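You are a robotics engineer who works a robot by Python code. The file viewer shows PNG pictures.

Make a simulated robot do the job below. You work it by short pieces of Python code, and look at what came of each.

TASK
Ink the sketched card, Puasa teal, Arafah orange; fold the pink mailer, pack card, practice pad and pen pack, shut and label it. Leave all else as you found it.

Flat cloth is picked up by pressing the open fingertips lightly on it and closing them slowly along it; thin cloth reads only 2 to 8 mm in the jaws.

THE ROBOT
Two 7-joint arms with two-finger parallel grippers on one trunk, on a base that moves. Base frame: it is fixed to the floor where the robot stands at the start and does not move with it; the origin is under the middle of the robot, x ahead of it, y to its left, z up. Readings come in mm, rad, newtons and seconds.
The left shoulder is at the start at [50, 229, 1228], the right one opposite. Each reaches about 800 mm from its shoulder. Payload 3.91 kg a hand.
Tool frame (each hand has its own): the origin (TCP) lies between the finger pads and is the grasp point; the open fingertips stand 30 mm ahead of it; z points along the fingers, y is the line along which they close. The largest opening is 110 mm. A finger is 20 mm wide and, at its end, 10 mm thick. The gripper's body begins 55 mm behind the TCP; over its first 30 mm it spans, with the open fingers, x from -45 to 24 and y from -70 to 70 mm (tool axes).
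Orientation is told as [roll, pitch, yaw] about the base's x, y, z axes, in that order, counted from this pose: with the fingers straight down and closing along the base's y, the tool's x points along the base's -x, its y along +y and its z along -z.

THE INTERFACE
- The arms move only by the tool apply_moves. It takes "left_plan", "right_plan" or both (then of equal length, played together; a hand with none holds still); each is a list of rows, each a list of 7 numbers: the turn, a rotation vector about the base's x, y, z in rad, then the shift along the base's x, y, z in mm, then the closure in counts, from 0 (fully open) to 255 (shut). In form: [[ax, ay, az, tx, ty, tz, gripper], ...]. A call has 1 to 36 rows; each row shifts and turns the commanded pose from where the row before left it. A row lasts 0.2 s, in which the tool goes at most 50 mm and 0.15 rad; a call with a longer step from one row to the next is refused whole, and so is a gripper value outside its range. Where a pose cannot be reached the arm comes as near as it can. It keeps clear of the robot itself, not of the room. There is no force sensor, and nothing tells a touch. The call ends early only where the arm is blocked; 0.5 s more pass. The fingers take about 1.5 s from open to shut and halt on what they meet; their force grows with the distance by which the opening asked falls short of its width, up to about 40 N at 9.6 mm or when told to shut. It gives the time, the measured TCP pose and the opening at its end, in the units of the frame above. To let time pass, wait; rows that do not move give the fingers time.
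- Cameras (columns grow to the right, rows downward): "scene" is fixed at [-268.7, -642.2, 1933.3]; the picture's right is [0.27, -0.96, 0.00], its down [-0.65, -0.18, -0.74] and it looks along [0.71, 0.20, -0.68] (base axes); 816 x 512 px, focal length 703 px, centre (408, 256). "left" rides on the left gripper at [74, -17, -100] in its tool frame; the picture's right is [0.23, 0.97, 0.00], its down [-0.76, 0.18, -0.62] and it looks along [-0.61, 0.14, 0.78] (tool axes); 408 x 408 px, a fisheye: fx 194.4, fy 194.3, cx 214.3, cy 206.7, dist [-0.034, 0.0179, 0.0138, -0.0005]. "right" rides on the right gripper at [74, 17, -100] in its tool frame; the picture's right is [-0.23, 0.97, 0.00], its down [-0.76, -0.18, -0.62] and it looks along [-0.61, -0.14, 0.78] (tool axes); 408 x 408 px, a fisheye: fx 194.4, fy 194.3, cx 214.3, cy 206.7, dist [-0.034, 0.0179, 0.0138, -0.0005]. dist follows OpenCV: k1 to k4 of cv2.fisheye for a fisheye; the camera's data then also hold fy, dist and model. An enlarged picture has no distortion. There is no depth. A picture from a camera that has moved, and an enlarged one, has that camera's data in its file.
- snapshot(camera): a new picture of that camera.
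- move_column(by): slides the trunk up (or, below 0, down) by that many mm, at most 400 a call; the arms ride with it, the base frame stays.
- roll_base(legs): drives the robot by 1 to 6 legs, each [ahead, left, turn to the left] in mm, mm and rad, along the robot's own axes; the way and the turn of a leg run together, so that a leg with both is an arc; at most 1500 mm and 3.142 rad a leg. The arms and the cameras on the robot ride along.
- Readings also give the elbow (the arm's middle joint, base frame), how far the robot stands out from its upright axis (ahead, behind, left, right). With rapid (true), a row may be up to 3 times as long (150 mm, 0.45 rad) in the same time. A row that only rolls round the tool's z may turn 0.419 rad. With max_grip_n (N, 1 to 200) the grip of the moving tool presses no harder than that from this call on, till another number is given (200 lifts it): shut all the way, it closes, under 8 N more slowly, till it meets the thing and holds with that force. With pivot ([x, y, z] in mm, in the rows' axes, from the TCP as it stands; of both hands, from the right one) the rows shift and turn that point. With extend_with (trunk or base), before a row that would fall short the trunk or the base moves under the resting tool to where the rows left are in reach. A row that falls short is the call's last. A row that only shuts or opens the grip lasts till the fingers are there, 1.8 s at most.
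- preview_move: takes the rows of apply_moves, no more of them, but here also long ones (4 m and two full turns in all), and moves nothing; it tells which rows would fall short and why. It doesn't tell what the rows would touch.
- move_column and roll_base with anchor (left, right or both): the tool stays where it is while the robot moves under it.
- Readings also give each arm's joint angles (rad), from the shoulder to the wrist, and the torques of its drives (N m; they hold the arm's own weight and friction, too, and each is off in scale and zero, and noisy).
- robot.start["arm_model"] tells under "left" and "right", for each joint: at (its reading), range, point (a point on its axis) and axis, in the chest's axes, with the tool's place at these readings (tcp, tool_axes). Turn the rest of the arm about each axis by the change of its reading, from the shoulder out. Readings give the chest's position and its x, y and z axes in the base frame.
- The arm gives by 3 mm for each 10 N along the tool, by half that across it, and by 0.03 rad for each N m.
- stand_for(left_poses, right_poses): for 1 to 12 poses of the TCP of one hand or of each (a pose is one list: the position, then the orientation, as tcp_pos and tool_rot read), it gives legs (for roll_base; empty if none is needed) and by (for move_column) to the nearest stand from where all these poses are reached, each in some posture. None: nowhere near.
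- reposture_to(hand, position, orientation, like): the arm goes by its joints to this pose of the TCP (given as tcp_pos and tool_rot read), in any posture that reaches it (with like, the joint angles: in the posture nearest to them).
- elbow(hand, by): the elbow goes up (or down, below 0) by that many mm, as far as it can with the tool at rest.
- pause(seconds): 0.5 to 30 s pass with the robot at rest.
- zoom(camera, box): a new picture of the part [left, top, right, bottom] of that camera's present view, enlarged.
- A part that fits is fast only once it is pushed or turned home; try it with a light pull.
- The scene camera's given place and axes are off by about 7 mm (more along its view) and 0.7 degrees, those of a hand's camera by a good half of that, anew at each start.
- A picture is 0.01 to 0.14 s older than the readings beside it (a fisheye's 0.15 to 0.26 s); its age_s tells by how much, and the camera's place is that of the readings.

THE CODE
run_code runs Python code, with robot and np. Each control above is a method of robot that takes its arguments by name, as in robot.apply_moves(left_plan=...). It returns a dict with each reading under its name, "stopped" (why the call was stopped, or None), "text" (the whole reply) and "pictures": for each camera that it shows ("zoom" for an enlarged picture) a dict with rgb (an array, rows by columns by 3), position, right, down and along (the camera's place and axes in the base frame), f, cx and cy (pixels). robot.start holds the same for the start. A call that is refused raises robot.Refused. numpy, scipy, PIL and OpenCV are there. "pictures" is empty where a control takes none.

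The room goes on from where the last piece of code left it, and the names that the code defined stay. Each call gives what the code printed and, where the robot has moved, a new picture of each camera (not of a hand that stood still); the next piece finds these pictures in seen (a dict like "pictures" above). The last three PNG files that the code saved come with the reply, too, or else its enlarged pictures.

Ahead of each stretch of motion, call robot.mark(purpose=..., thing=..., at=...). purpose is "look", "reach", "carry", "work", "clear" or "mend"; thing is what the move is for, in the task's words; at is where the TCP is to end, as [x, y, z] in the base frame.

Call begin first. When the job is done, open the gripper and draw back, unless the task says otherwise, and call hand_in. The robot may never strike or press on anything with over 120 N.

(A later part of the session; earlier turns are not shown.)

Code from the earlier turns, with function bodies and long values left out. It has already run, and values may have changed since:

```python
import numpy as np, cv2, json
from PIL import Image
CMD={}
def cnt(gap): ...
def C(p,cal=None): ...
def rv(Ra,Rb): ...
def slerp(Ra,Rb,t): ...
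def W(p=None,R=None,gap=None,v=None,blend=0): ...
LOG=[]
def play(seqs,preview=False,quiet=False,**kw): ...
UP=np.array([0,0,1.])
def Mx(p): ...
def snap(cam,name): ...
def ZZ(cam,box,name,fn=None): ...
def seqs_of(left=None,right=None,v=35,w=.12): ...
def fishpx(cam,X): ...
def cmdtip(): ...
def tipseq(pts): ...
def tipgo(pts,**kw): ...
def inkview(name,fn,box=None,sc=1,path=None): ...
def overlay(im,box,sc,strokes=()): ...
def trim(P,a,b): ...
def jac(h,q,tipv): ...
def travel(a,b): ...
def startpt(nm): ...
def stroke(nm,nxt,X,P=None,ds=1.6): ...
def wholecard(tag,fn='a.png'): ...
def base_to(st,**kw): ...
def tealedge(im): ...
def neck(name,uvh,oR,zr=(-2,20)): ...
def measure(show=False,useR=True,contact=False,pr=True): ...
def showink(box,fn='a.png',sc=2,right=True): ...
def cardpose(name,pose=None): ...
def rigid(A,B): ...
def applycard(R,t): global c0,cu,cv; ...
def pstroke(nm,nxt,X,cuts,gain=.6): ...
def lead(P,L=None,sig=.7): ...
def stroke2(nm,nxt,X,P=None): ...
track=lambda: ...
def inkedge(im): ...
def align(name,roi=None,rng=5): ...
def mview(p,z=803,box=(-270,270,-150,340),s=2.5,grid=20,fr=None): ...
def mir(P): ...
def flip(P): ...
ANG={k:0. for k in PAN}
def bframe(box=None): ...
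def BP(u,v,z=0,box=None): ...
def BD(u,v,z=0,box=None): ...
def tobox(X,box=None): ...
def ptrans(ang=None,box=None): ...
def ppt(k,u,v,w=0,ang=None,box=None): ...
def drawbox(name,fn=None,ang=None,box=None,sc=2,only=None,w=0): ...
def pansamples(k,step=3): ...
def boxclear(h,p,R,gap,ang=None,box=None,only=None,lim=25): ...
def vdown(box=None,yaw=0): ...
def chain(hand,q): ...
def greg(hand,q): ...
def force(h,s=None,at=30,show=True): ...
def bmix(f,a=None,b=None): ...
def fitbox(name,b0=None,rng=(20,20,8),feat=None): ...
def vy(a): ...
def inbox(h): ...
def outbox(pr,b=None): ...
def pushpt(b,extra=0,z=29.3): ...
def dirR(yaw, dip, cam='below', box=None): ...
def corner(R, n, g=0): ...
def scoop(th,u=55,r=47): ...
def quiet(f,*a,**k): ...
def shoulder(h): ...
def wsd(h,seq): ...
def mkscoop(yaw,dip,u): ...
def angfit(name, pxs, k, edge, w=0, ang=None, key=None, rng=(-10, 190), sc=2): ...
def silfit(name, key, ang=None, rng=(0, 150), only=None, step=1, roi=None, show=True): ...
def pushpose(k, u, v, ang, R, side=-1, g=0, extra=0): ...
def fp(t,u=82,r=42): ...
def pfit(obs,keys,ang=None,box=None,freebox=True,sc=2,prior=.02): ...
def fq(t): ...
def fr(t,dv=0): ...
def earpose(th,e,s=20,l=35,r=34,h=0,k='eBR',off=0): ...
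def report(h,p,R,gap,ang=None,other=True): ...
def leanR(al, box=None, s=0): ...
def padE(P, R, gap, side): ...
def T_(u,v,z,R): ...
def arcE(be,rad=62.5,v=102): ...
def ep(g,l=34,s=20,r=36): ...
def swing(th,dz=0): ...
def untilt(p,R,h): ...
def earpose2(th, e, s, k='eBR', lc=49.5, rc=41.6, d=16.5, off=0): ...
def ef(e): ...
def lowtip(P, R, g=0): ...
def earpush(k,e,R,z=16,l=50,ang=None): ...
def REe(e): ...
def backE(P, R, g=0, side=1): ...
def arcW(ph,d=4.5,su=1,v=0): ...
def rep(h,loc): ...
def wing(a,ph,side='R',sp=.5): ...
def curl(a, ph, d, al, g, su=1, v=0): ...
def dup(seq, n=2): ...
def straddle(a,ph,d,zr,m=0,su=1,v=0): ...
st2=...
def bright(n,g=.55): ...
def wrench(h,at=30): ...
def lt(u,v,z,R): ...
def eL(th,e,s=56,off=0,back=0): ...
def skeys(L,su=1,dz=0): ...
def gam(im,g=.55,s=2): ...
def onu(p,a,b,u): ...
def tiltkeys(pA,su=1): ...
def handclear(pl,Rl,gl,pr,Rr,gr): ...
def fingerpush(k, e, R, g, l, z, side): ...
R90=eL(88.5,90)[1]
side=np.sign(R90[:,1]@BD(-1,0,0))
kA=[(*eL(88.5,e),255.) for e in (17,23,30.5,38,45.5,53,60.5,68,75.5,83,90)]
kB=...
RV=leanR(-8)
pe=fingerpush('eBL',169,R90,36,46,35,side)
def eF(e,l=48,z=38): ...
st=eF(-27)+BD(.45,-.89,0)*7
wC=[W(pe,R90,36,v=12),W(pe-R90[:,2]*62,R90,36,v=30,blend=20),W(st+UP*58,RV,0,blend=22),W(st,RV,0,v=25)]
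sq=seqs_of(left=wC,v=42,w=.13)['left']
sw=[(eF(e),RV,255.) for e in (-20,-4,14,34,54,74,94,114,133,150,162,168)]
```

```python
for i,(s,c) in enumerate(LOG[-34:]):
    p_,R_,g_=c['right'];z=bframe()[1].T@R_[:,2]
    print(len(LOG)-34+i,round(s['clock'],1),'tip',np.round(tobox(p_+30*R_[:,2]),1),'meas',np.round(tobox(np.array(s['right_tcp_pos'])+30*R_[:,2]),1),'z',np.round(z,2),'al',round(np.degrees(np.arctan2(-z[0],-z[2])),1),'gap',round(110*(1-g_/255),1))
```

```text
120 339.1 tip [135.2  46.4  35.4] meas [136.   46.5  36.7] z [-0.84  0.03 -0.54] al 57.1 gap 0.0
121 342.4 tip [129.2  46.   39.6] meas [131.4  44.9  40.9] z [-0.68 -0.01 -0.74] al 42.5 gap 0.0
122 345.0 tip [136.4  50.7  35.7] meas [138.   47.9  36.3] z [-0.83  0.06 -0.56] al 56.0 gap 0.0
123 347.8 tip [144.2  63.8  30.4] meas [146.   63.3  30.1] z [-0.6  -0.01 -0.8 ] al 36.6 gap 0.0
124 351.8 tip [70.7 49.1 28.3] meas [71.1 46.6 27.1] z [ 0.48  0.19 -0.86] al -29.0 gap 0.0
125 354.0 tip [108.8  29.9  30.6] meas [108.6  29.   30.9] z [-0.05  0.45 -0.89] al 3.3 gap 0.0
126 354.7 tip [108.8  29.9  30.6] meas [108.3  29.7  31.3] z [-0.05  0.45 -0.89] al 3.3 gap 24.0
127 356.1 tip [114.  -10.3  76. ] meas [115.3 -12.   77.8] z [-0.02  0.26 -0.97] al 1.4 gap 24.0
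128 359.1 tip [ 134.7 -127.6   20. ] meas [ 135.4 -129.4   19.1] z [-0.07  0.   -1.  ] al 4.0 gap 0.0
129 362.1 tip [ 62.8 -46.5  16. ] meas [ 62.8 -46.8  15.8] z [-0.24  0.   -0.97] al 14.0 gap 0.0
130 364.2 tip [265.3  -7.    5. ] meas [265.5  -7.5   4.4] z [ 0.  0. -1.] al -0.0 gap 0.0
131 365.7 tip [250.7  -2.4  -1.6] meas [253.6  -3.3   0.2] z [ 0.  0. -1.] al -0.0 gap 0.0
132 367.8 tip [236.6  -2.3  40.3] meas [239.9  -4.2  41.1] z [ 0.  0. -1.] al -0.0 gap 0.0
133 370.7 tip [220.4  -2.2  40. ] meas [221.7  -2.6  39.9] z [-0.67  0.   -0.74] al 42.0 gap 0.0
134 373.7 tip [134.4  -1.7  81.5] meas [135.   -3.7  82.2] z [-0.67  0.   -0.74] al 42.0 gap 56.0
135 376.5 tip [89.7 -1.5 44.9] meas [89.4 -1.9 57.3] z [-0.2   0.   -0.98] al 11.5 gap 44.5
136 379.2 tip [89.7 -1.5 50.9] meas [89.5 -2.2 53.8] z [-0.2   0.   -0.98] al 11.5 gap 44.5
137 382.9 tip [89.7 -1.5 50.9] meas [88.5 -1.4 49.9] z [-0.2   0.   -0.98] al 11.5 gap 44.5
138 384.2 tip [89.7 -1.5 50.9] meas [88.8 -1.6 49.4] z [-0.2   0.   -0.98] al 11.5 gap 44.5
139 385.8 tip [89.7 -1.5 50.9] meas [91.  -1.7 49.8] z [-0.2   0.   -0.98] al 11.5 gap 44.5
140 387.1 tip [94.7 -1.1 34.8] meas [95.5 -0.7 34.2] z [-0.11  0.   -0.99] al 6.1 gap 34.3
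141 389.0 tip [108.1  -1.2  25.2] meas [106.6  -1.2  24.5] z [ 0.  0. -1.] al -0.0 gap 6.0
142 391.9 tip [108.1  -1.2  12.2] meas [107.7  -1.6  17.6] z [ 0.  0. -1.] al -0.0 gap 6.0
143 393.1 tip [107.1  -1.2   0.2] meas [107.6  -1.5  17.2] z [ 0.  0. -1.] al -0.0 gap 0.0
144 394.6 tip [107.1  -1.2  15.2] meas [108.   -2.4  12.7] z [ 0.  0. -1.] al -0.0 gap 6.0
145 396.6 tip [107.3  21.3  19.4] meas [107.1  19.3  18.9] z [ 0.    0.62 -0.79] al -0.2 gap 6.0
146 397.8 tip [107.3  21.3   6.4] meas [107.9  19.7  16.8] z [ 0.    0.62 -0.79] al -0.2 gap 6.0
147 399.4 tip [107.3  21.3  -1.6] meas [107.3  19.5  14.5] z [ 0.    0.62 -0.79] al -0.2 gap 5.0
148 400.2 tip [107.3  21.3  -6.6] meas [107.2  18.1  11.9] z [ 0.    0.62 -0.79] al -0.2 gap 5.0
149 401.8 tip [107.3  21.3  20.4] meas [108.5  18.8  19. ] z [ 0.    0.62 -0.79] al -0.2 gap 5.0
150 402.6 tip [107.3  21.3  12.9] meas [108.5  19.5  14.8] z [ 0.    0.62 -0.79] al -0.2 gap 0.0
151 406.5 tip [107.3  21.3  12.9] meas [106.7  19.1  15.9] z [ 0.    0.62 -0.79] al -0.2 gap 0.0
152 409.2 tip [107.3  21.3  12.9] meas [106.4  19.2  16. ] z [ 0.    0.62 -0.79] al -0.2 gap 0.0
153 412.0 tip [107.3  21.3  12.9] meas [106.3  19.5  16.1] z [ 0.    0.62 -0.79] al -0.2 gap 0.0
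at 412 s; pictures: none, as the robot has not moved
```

```python
RV0=leanR(0);p_=CMD['left'][0]
tg=lt(-263,0,9,RV0)
wl=[W(p_+UP*46+BD(0,1,0)*5,RV,0,v=28,blend=18),W(lt(-150,-25,88,RV0),RV0,0,blend=40),W(lt(-263,0,45,RV0),RV0,0,blend=20),W(tg,RV0,0,v=22)]
sq=seqs_of(left=wl,v=42,w=.13)['left']
for p_,R_,c in sq:
    rp=report('left',p_,R_,0,{'eBL':88,'eFL':88});print(np.round(tobox(p_)),rp['z'],rp['disp'],rp['ws'],rp['box'])
r=play({'left':sq},preview=True)
if 'every row' in r['text']:
    robot.mark(purpose='reach',thing='pink mailer left wing',at=[float(x) for x in tg])
    r=play({'left':sq})
    ANG.update(eBL=87,eFL=88,front=89.5)
    snap('left','l_g4');drawbox('l_g4','b.png',ANG)
    ZZ('scene',[330,170,600,400],'s_z');drawbox('s_z','c.png',ANG,sc=1)
```

```text
[-68. -48.  81.] 50 200 354 {'front': 13.5}
[-72. -44. 109.] 78 207 349 {}
[-109.  -35.  116.] 85 185 345 {}
[-149.  -25.  114.] 84 159 343 {}
[-188.  -17.  104.] 74 131 343 {}
[-225.   -8.   89.] 59 105 348 {}
[-258.   -1.   73.] 43 87 357 {}
[-263.    0.   50.] 20 69 365 {}
[-263.    0.   39.] 9 62 369 {'iL': 9.2}
9 rows; every row is in reach
t=414.1 stop=None base=[207.1, -392.1, -0.101] chest_z=1166
 l p=[ 619.5 -171.6  838.6] rpy=[-0.006, -0.001, -0.006] gap=0.1  err=[-1.7  0.2 -0.4] rerr=[-0.006 -0.001 -0.001] q=[ 1.08  1.05 -1.45  1.98  1.23 -1.39  1.04] elbow=[ 455.   78. 1087.]
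 r p=[ 620.3 -541.   839.6] rpy=[0.002, -0.655, -0.006] gap=9.1  err=[-1.8  1.   3.1] rerr=[0.002 0.008 0.004] q=[ 1.11  0.69 -1.72  2.11  0.36 -1.33  1.54] elbow=[ 436. -825. 1050.]
at 414 s; pictures: scene, left, b.png, c.png
```

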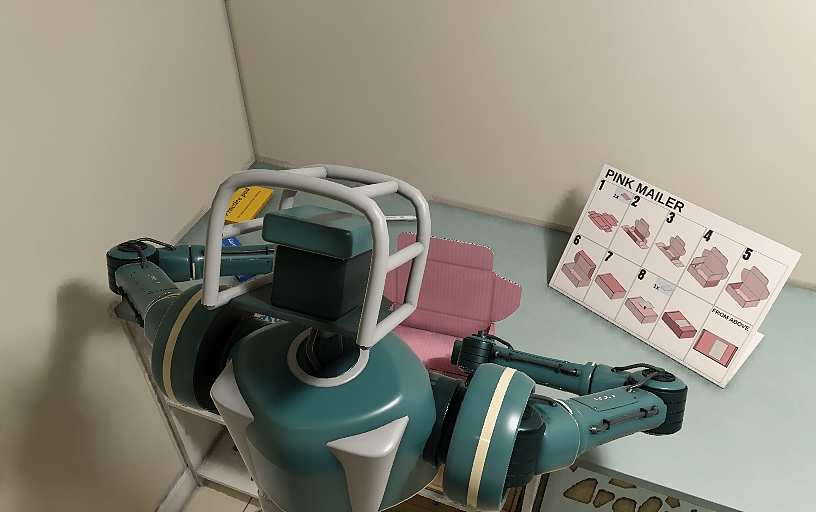

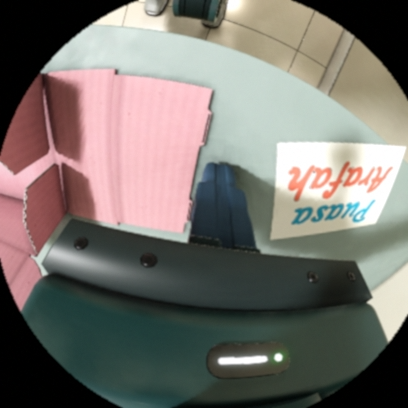

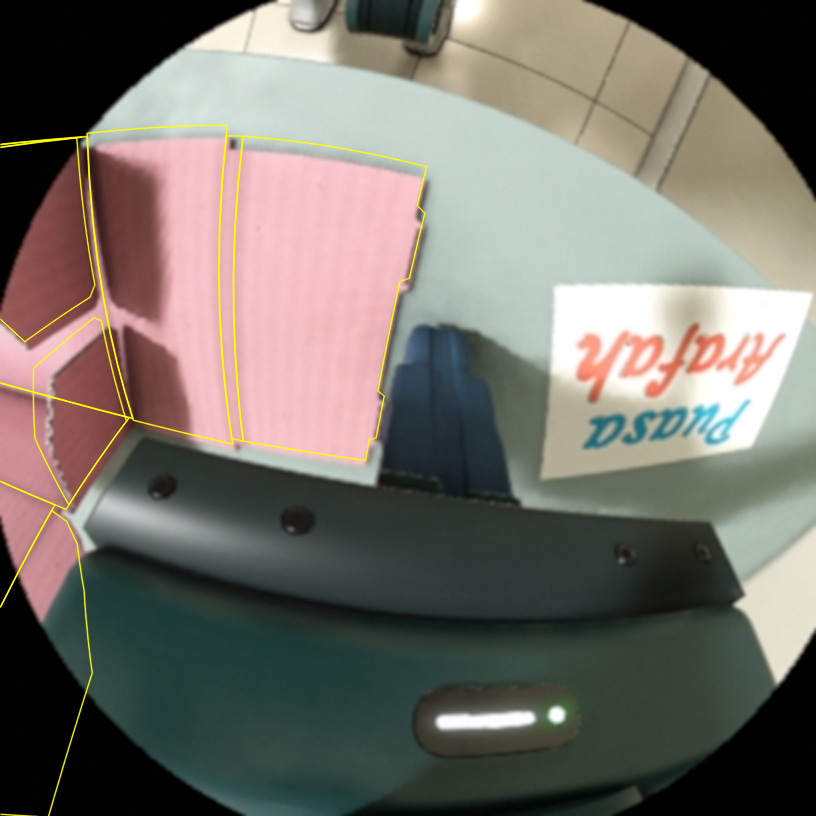

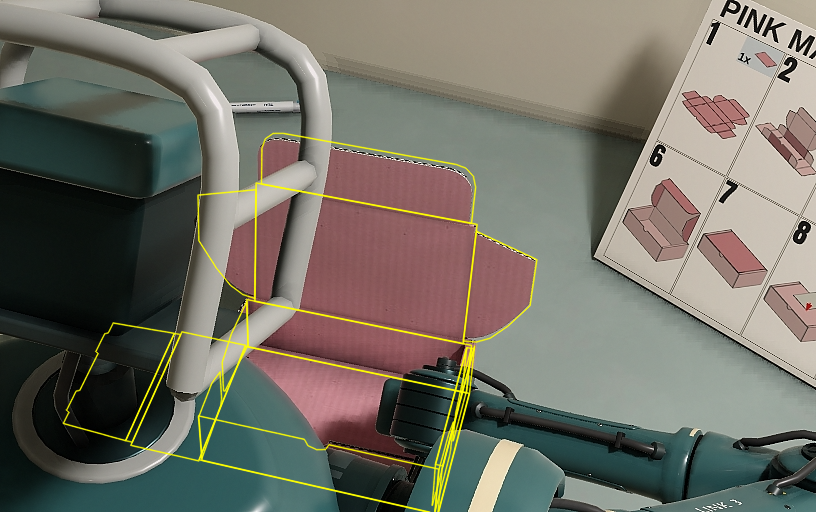

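```python
obs=[('l_g4',[(426,177)],'iL',[(-246,-65.7)],1.5),('l_g4',[(367,462)],'iL',[(-246,65.7)],1.5),('l_g4',[(228,137)],'oL',[(-176.5,-72.8)],1.5),('l_g4',[(150,139),(110,143)],'oL',[(-110.8,-72.8),(-176.5,-72.8)],1.5),
 ('l_g4',[(398,300),(390,345),(383,385)],'iL',[(-246,-24),(-246,24)],1.5),('l_g4',[(233,446)],'oL',[(-176.5,72.8)],1.5)]
b,A=pfit(obs,[])
ZZ('left',[0,55,130,275],'z1');im=drawbox('z1',None,ANG,box=b,sc=2,only=['eBL','eFL','oL','base']);Image.fromarray(np.hstack([gam(C('z1')['rgb'],.7),im])).save('a.png')
print(b)
```

```text
box [ 624.2 -433.8   -0. ] {} res [ 0.2 -0.3  0.1  2.8 -1.1 -0.9  0.6  1.1  0.3 -0.3 -0.6  0.9  2.7]
[624.2138133368846, -433.8306131760563, -0.006642138018864929]
at 414 s; pictures: a.png
```

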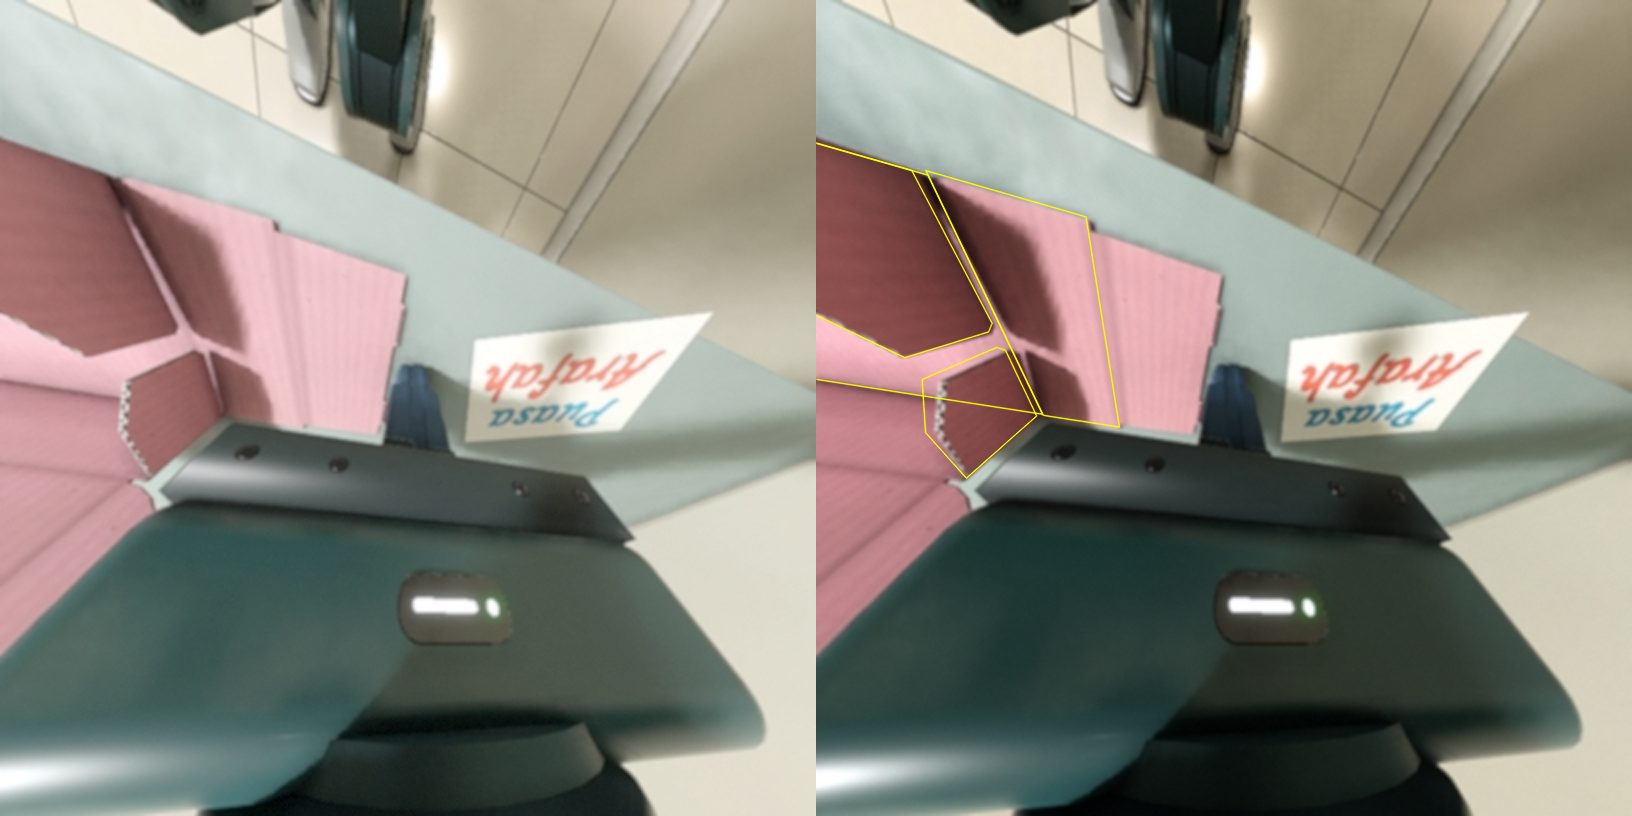

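```python
BOX=[622.3,-434.0,-0.2];ANG.update(eBL=81)
ks=[(lt(-261,0,2,RV0),RV0,255.),(lt(-259,0,-1.5,RV0),RV0,255.),(lt(-255,0,-1.5,RV0),RV0,255.)]
P0=arcW(0,5.5,-1);P0[2]=798.5
ks+=[(backE(P0,RV0,0,-1),RV0,255.)]
ks+=[(backE(arcW(ph,5.5,-1),RV0,0,-1),RV0,255.) for ph in (1,5,11,18,26,34,40)]
for k in ks: print(np.round(tobox(k[0]+30*k[1][:,2]),1))
robot.mark(purpose='work',thing='pink mailer left wing',at=[float(x) for x in ks[-1][0]])
r=play({'left':ks})
force('left');force('right')
ANG.update(wing(0,40,'L'))
snap('left','l_g5');drawbox('l_g5','b.png',ANG)
```

```text
[-261.    0.    2.]
[-259.    -0.    -1.5]
[-255.     0.    -1.5]
[-250.5    0.    -1.5]
[-250.5    0.     1.6]
[-250.3    0.     5.8]
[-249.4    0.    12.1]
[-247.6    0.    19.3]
[-244.5    0.    27.2]
[-240.4    0.    34.6]
[-236.7    0.    39.7]
t=416.7 stop=None base=[207.1, -392.1, -0.101] chest_z=1166
 l p=[ 622.3 -192.   869.8] rpy=[0.01, -0.002, -0.003] gap=0.1  err=[-0.8  5.3  0.1] rerr=[ 0.01  -0.002  0.002] q=[ 1.13  1.   -1.41  2.01  1.26 -1.49  1.11] elbow=[ 474.   64. 1090.]
 r p=[ 621.  -542.   838.9] rpy=[-0.004, -0.654, -0.006] gap=9.1  err=[-1.1  0.   2.4] rerr=[-0.003  0.009  0.   ] q=[ 1.11  0.69 -1.72  2.11  0.36 -1.33  1.54] elbow=[ 436. -825. 1050.]
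left force on hand (box u,v,z) [-6.5 -0.6  0.6] dtau [ 0.93 -2.7   0.5   0.58  0.69  1.39 -0.02]
right force on hand (box u,v,z) [ 4.8 -1.3  3.8] dtau [ 0.03 -1.73 -0.82  0.53  0.42  1.15  0.11]
at 417 s; pictures: scene, left, b.png
```

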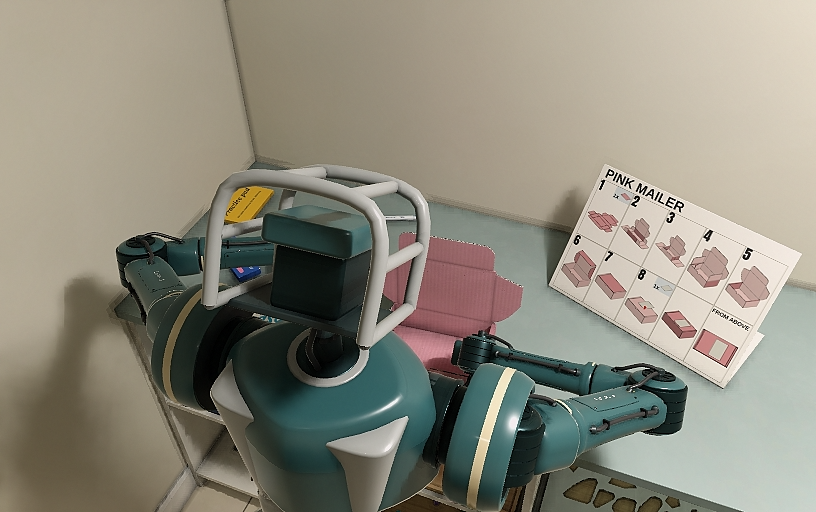

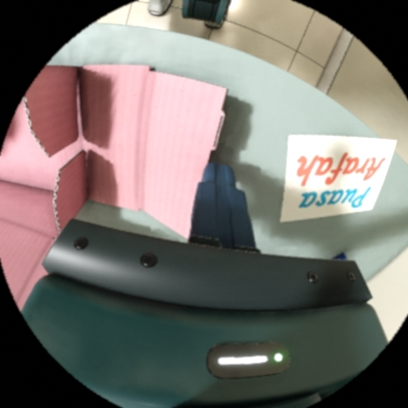

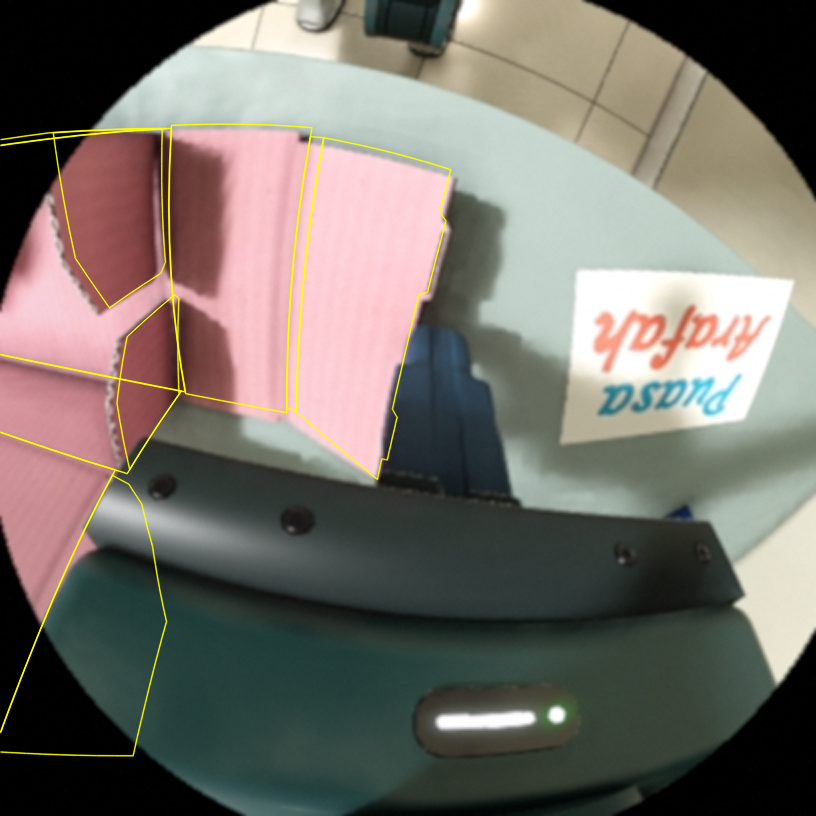

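```python
ks=[]
for f in (.08,.24,.41,.58,.75,.91,1):
    R_=leanR(-42*f);ks.append((backE(arcW(40+14*f,5.5+5.5*f,-1),R_,0,-1),R_,255.))
print(np.round(tobox(ks[-1][0]+30*ks[-1][1][:,2]),1),report('left',*ks[-1][:2],0))
CK=[(10,38,47,45,0),(18,34,46,46,0),(28,33,46,46,8),(39,37,46,45,20),(50,43,46,44,32),(60,50,46,43,44),(69,58,46,42,56),(84,42,40,42,60),(86,52,45,41,62)]
kc=[]
for x in CK:
    p_,R_,g_=curl(*x,su=-1);kc.append((p_,R_,cnt(g_)));rp=report('left',p_,R_,g_,wing(x[0],x[1],'L'));print(x,np.round(tobox(p_+30*R_[:,2]),1),rp['z'],rp['disp'],rp['ws'],rp['box'])
for x in st2:
    p_,R_,g_,al=straddle(*x,su=-1);rp=report('left',p_,R_,g_,wing(x[0],x[1],'L'));print(x,np.round(tobox(p_+30*R_[:,2]),1),round(g_),round(al),rp['oth'],rp['ws'],rp['box'])
r=play({'left':ks+kc+skeys(st2,-1)},preview=True)
if 'every row' in r['text']:
    robot.mark(purpose='work',thing='pink mailer left wing',at=[float(x) for x in ks[-1][0]])
    r=play({'left':ks});force('left');force('right')
    ANG.update(wing(6,42,'L'))
    snap('left','l_g6');drawbox('l_g6','b.png',ANG)
```

```text
[-220.3    0.    38.8] {'z': 32, 'sheet': 496, 'pen': 508, 'disp': 54, 'oth': 262, 'ws': 396, 'box': {'iL': -4.9}}
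(10, 38, 47, 45, 0) [-220.8    0.    42.9] 36 54 400 {'iL': 0.1}
(18, 34, 46, 46, 0) [-215.1   -0.    53.7] 46 55 396 {'iL': 0.3}
(28, 33, 46, 46, 8) [-206.8   -0.    66.3] 56 56 388 {'iL': 0.6}
(39, 37, 46, 45, 20) [-192.1    0.    78.5] 64 59 379 {'iL': 1.0}
(50, 43, 46, 44, 32) [-172.9    0.    85.9] 68 65 371 {'iL': 1.5}
(60, 50, 46, 43, 44) [-153.3    0.    86.8] 65 72 367 {'iL': 1.1}
(69, 58, 46, 42, 56) [-135.2    0.    81.5] 56 80 366 {'iL': 0.5}
(84, 42, 40, 42, 60) [-123.4    0.    79.6] 53 86 367 {'iL': 0.2}
(86, 52, 45, 41, 62) [-111.5    0.    77.4] 50 94 367 {'iL': 0.0}
(87, 66, 39, 52, 7) [-99.5   0.   72.4] 59 41 115 369 {'eFL': 10.4, 'eBL': 2.9, 'oL': 7.0, 'sL': 14.6, 'iL': -0.0}
(88.5, 80, 41, 51, 2) [-92.1   0.   67.1] 56 32 106 368 {'eFL': 4.1, 'eBL': -1.1, 'oL': 2.3, 'sL': 10.0, 'iL': 0.9}
(89.5, 94, 42, 48, 0) [-88.7  -0.   60. ] 53 24 103 371 {'eFL': 1.0, 'eBL': -3.2, 'oL': 0.3, 'sL': 7.8, 'iL': 0.7}
(90, 108, 42, 44, 0) [-88.7   0.   52.5] 49 16 99 378 {'eFL': 0.8, 'eBL': -3.7, 'oL': 0.8, 'sL': 7.1, 'iL': 0.8}
(90, 122, 42, 39, 0) [-90.5  -0.   44.9] 44 11 92 384 {'eFL': 0.5, 'eBL': -3.8, 'oL': 0.3, 'sL': 6.3, 'iL': 1.0}
(90, 136, 42, 34, 0) [-93.4  -0.   38. ] 38 7 89 390 {'eFL': 0.5, 'eBL': -3.9, 'oL': 0.0, 'sL': 5.2, 'iL': 1.2}
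(90, 150, 42, 29, 0) [-97.3   0.   31.9] 30 5 89 393 {'eFL': 0.6, 'eBL': -4.1, 'oL': 0.1, 'sL': 4.6, 'iL': 1.3}
(90, 162, 42, 25, 0) [-101.1   -0.    27.6] 22 6 94 392 {'eFL': 0.5, 'eBL': -4.2, 'oL': 0.0, 'sL': 5.5, 'iL': 0.6}
(90, 172, 42, 24, 0) [-104.6   -0.    25.9] 15 3 93 395 {'eFL': 0.5, 'eBL': -4.2, 'oL': 0.1, 'sL': 3.6, 'iL': 0.3}
(90, 180, 42, 23.7, 0) [-107.6    0.    25.2] 10 0 91 398 {'eFL': 0.5, 'eBL': -4.2, 'oL': -0.0, 'sL': 1.5, 'iL': -0.0}
26 rows; every row is in reach
t=418.5 stop=None base=[207.2, -392.1, -0.101] chest_z=1170
 l p=[ 622.  -191.6  860.7] rpy=[-0.729, 0.004, -0.006] gap=0.1  err=[-1.1  2.  -0.4] rerr=[ 0.004  0.004 -0.003] q=[ 0.84  1.25 -1.25  1.86  1.95 -0.88  0.37] elbow=[ 400.  109. 1096.]
 r p=[ 621.4 -542.   838.9] rpy=[-0.003, -0.654, -0.003] gap=9.1  err=[-0.7  0.   2.4] rerr=[-0.002  0.009  0.004] q=[ 1.1   0.69 -1.72  2.11  0.36 -1.32  1.54] elbow=[ 436. -829. 1053.]
left force on hand (box u,v,z) [ 0.7 -0.8 -1.2] dtau [ 1.64 -0.41  0.43 -0.64  0.    0.06  0.03]
right force on hand (box u,v,z) [ 3.9 -0.5  3.6] dtau [ 0.01 -1.45 -0.99  0.44  0.57  0.95  0.13]
at 419 s; pictures: scene, left, b.png
```

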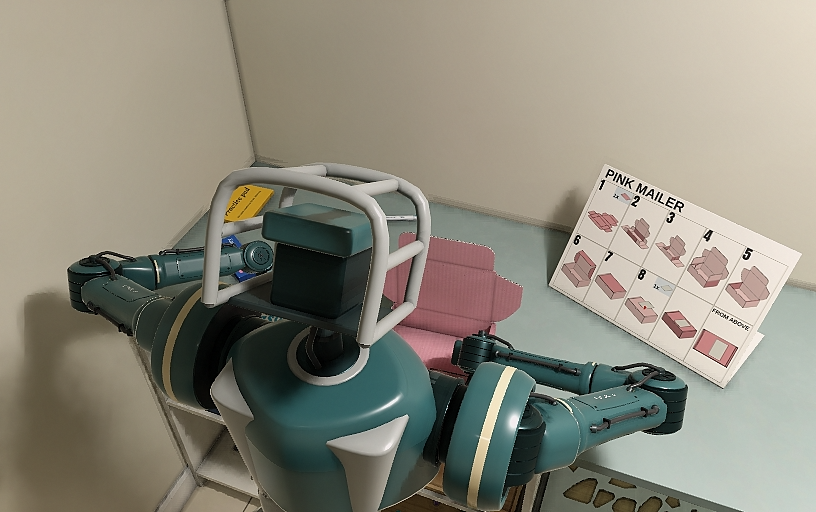

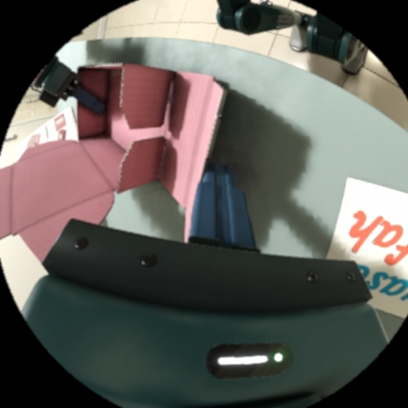

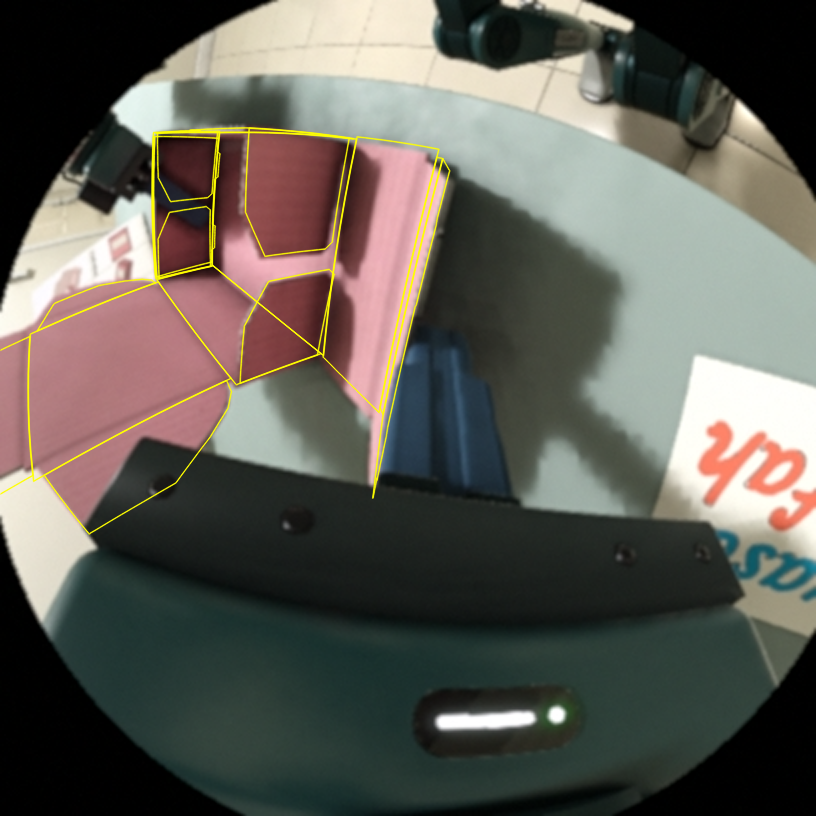

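```python
kk=kc+skeys(st2[:3],-1)
# split steps that turn too far for one row
def rows(h,keys,w=.135,v=45):
    out=[];prev=tuple(CMD[h])
    for p_,R_,c in keys:
        n=int(max(1,np.ceil(np.linalg.norm(rv(prev[1],R_))/w-1e-6),np.ceil(np.linalg.norm(p_-prev[0])/v-1e-6)))
        for i in range(1,n+1): f=i/n;out.append((prev[0]+(p_-prev[0])*f,slerp(prev[1],R_,f),prev[2]+(c-prev[2])*f))
        prev=(p_,R_,c)
    return out
sq=rows('left',kk,v=18);print(len(sq))
robot.mark(purpose='work',thing='pink mailer left side wall',at=[float(x) for x in kk[-1][0]])
r=play({'left':sq});force('left');force('right')
ANG.update(wing(89.5,94,'L'),eBL=89,eFL=90)
snap('left','l_g7');drawbox('l_g7','b.png',ANG)
ZZ('scene',[330,170,600,400],'s_z');drawbox('s_z','c.png',ANG,sc=1)
```

```text
18
t=422.5 stop=None base=[207.1, -392.1, -0.101] chest_z=1168
 l p=[ 621.7 -331.7  887.4] rpy=[-0.419, -0.002, -0.004] gap=52.0  err=[-1.   1.6 -0.1] rerr=[-0.005 -0.002 -0.001] q=[ 1.14  0.81 -1.41  1.97  1.39 -1.14  1.2 ] elbow=[ 507.   22. 1080.]
 r p=[ 621.6 -541.4  839.3] rpy=[0.001, -0.655, -0.007] gap=9.1  err=[-0.5  0.6  2.8] rerr=[0.001 0.008 0.002] q=[ 1.11  0.69 -1.72  2.11  0.36 -1.32  1.55] elbow=[ 437. -829. 1052.]
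left force on hand (box u,v,z) [ 0.4 -1.7  2. ] dtau [ 0.24  0.55 -0.44 -1.76 -0.14 -0.08 -0.05]
right force on hand (box u,v,z) [ 2.8 -0.5  3.5] dtau [-0.07 -0.57 -1.66  0.42  0.33  0.73  0.09]
at 423 s; pictures: scene, left, b.png, c.png
```

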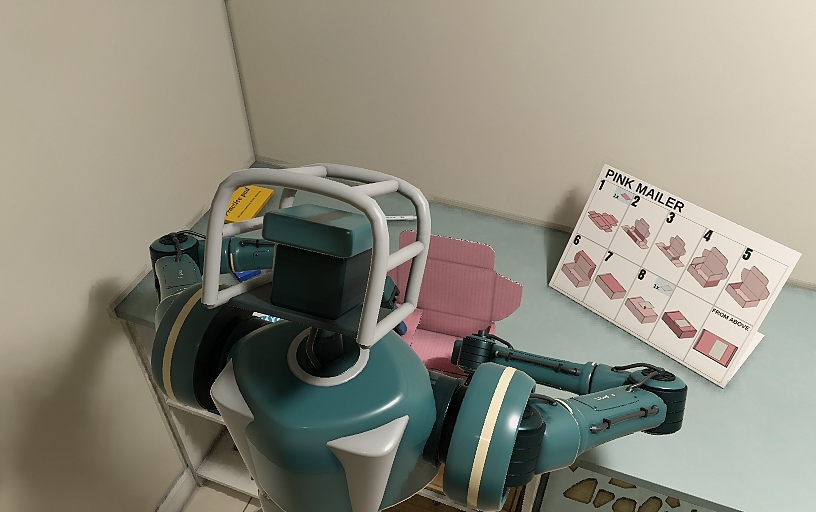

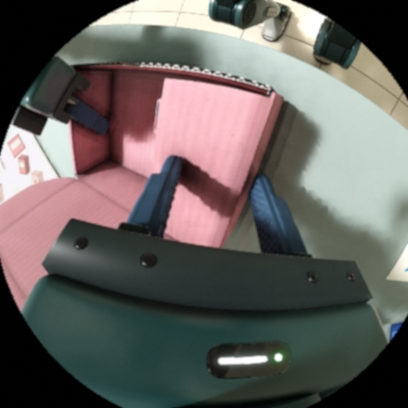

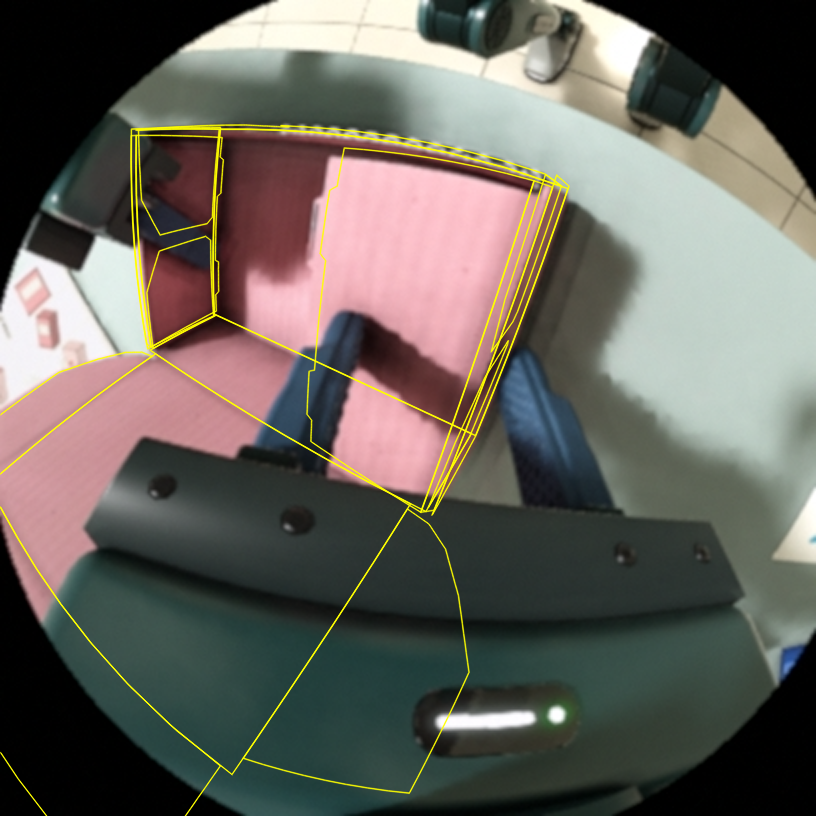

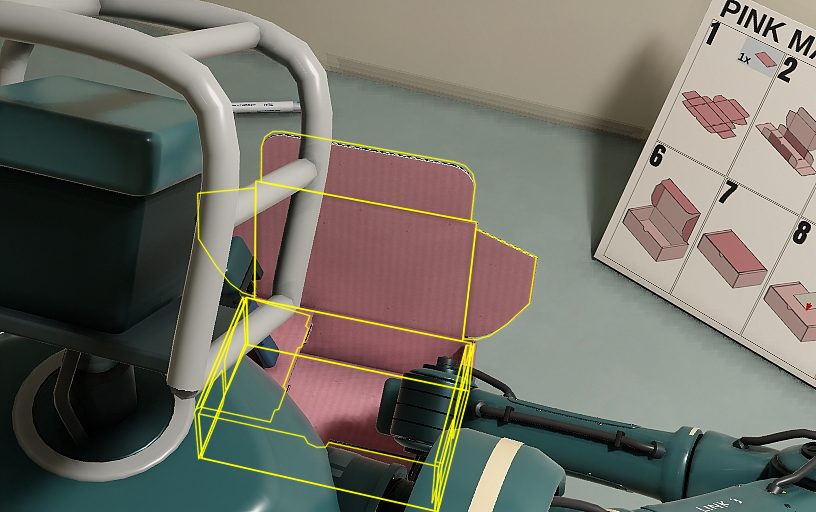

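```python
sh=BD(1,0,0)*1.5
ks=[(p_+sh,R_,c) for p_,R_,c in skeys([(90,101,42,46,0),(90,109,42,44,0),(90,118,42,40.5,0),(90,127,42,37,0),(90,136,42,34,0),(90,143,42,31.5,0)],-1)]
robot.mark(purpose='work',thing='pink mailer left side wall',at=[float(x) for x in ks[-1][0]])
r=play({'left':ks});force('left');force('right')
ANG.update(wing(90,143,'L'),eBL=90)
snap('left','l_g8');drawbox('l_g8','b.png',ANG)
```

```text
t=424.2 stop=None base=[207.2, -392.2, -0.101] chest_z=1170
 l p=[ 622.8 -336.3  864.1] rpy=[-0.103, -0.001, -0.002] gap=34.5  err=[ 0.2  0.8 -0.5] rerr=[ 0.003 -0.001  0.001] q=[ 1.24  0.62 -1.54  1.88  1.28 -1.4   1.36] elbow=[ 544.  -27. 1084.]
 r p=[ 621.5 -541.7  839.3] rpy=[0.001, -0.655, -0.008] gap=9.1  err=[-0.6  0.3  2.8] rerr=[0.001 0.008 0.001] q=[ 1.1   0.69 -1.72  2.1   0.36 -1.32  1.55] elbow=[ 437. -829. 1052.]
left force on hand (box u,v,z) [ 0.7 -0.4  2.3] dtau [ 0.63  0.48 -1.21 -1.42  0.14 -0.1   0.04]
right force on hand (box u,v,z) [2.4 0.3 2.6] dtau [ 0.13 -0.79 -1.44  0.51  0.4   0.61  0.07]
at 424 s; pictures: scene, left, b.png
```

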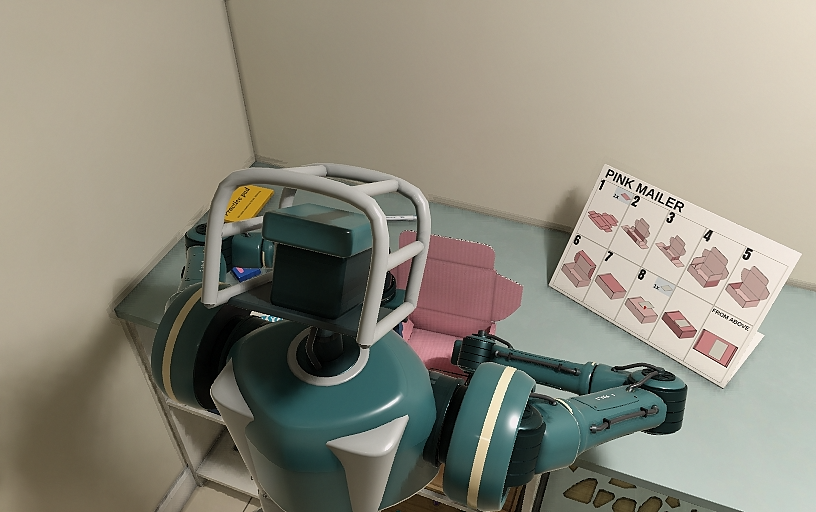

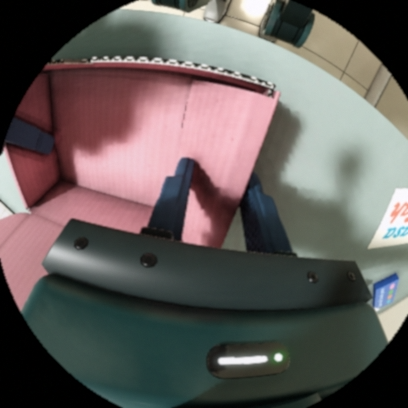

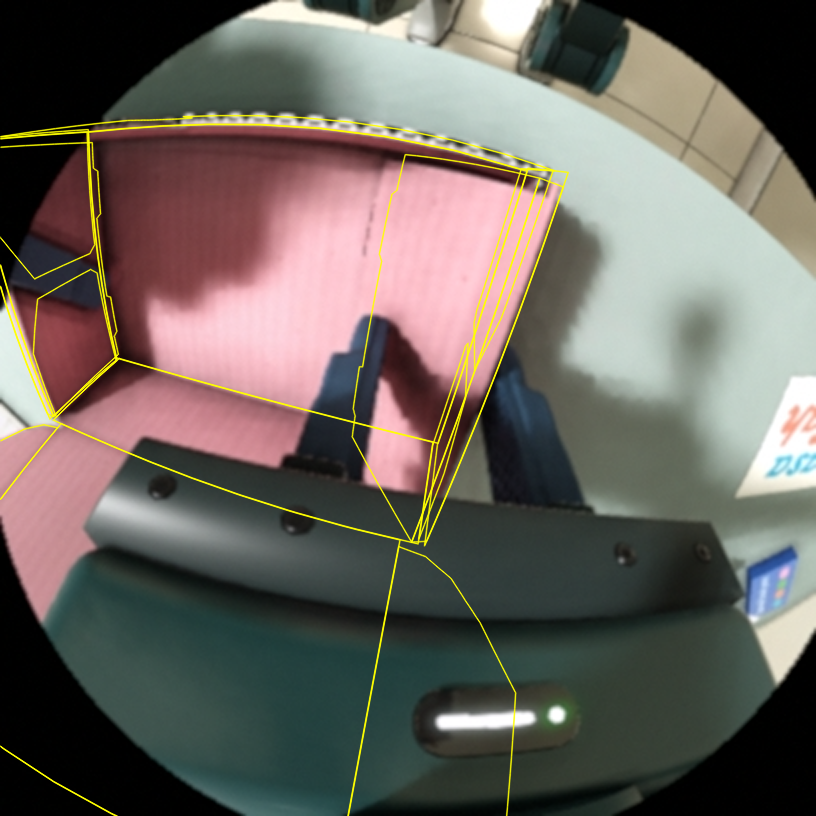

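```python
BOX=[623,-435.3,-0.2]
ks=skeys([(90,150,42,29,0),(90,157,42,26.5,0),(90,163,42,25,0),(90,169,42,24,0),(90,175,42,24,0),(90,180,42,23.7,0)],-1)
ks=[(p_+BD(1,0,0)*.7-UP*dz,R_,c) for (p_,R_,c),dz in zip(ks,(0,2,4.5,7,9.5,11))]
ks.append((ks[-1][0]-UP*1,ks[-1][1],cnt(6)))
robot.mark(purpose='work',thing='pink mailer left side wall',at=[float(x) for x in ks[-1][0]])
r=play({'left':ks});force('left');force('right')
ANG.update(wing(90,180,'L'))
snap('left','l_g9');drawbox('l_g9','b.png',ANG)
ZZ('left',[190,70,290,180],'z1');Image.fromarray(gam(C('z1')['rgb'],.7)).save('a.png')
```

```text
t=425.6 stop=None base=[207.2, -392.2, -0.101] chest_z=1169
 l p=[ 622.5 -333.1  859.4] rpy=[-0.032, -0.005, -0.008] gap=21.5  err=[-0.9 -4.6 16.2] rerr=[-0.032 -0.005 -0.005] q=[ 1.24  0.59 -1.57  1.85  1.26 -1.44  1.37] elbow=[ 547.  -34. 1082.]
 r p=[ 621.5 -541.8  839.3] rpy=[0.002, -0.655, -0.008] gap=9.2  err=[-0.6  0.2  2.8] rerr=[0.002 0.008 0.002] q=[ 1.1   0.69 -1.72  2.1   0.36 -1.32  1.55] elbow=[ 437. -826. 1052.]
left force on hand (box u,v,z) [ 3.8 -4.7 35.1] dtau [-10.52   3.25 -10.63  -5.85  -1.04  -0.89  -0.15]
right force on hand (box u,v,z) [2.3 2.  2.6] dtau [-0.29 -1.02 -1.83  0.84  0.76  0.56  0.06]
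at 426 s; pictures: scene, left, b.png, a.png
```

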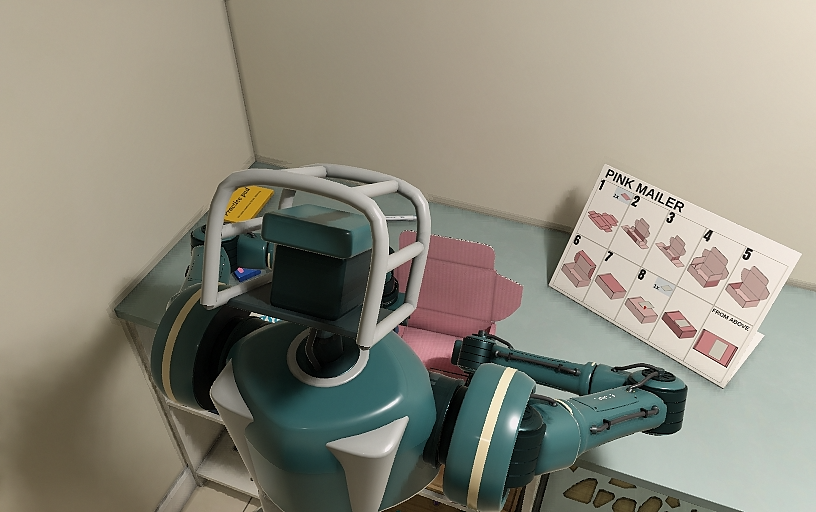

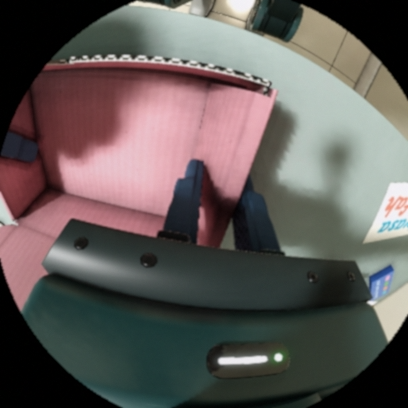

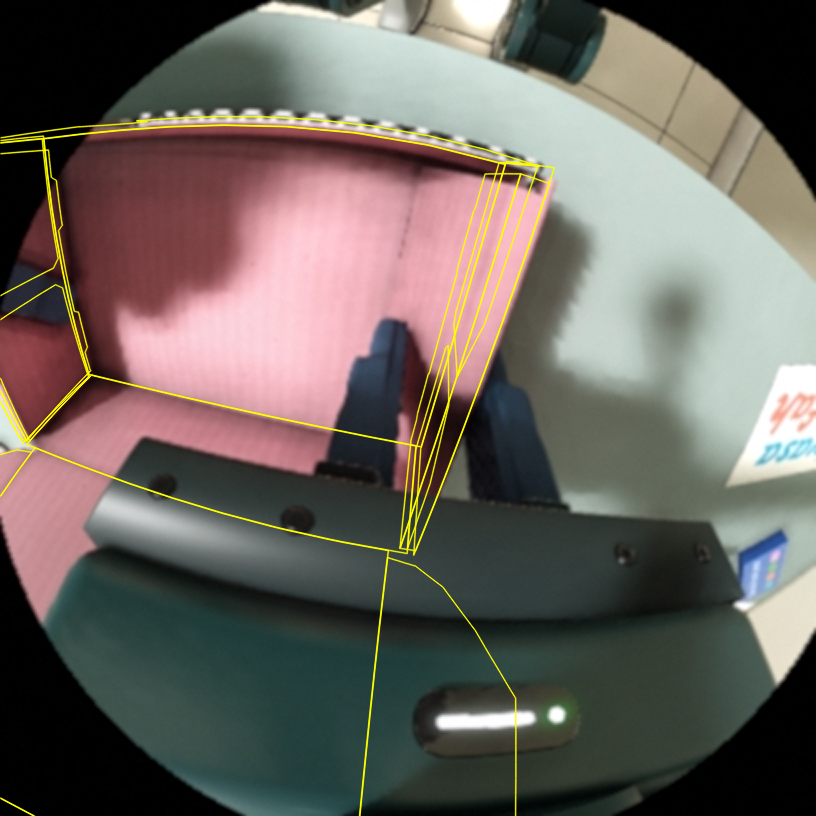

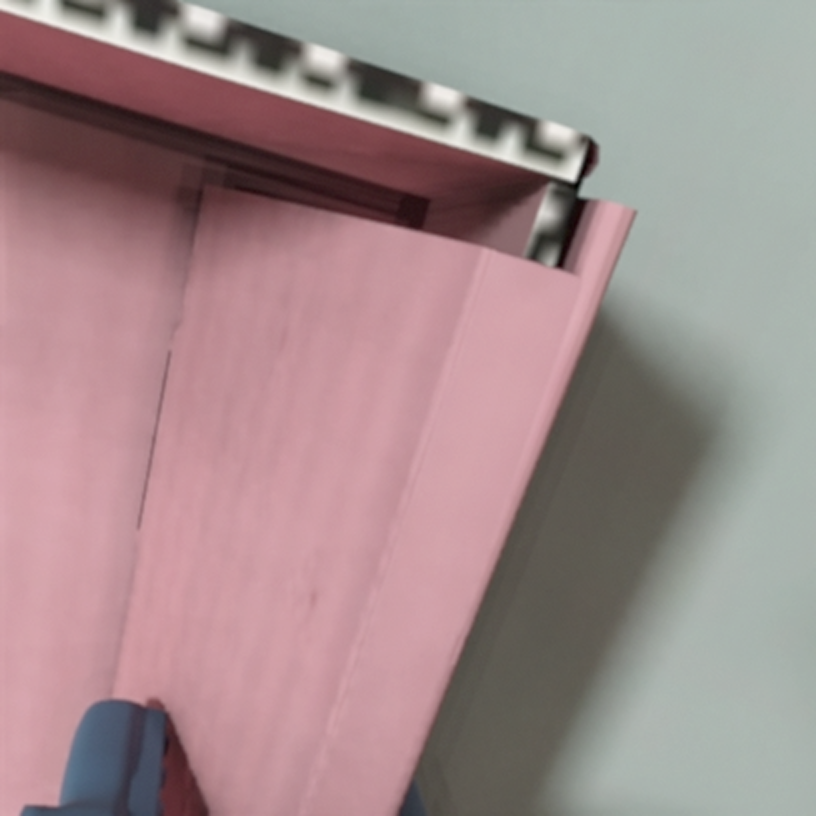

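```python
p_,R_,c=CMD['left']
ks=[(p_+UP*dz+BD(1,0,0)*du,R_,cnt(g)) for dz,du,g in ((9,3,19),(16,4,17),(17,2.5,13),(16,1,9),(14.5,0,6))]
robot.mark(purpose='mend',thing='pink mailer left side wall',at=[float(x) for x in ks[-1][0]])
r=play({'left':ks});force('left');force('right')
snap('left','l_g10');drawbox('l_g10','b.png',ANG)
ZZ('left',[190,70,290,180],'z1');Image.fromarray(gam(C('z1')['rgb'],.7)).save('a.png')
```

```text
t=426.8 stop=None base=[207.2, -392.1, -0.101] chest_z=1169
 l p=[ 623.6 -329.4  859.2] rpy=[-0.027, -0.004, -0.005] gap=17.8  err=[ 0.2 -0.9  1.5] rerr=[-0.027 -0.004 -0.002] q=[ 1.24  0.6  -1.56  1.86  1.26 -1.45  1.37] elbow=[ 546.  -36. 1080.]
 r p=[ 621.4 -541.2  839.3] rpy=[0.002, -0.655, -0.008] gap=9.1  err=[-0.7  0.8  2.8] rerr=[0.002 0.008 0.002] q=[ 1.1   0.69 -1.72  2.11  0.36 -1.32  1.55] elbow=[ 436. -826. 1053.]
left force on hand (box u,v,z) [ 7.  -0.3  2.6] dtau [-0.06  2.07 -2.4  -2.24 -0.21 -1.56 -0.01]
right force on hand (box u,v,z) [ 1.2 -0.5  2.8] dtau [-0.12 -0.52 -0.95 -0.21  0.36  0.28  0.03]
at 427 s; pictures: scene, left, b.png, a.png
```

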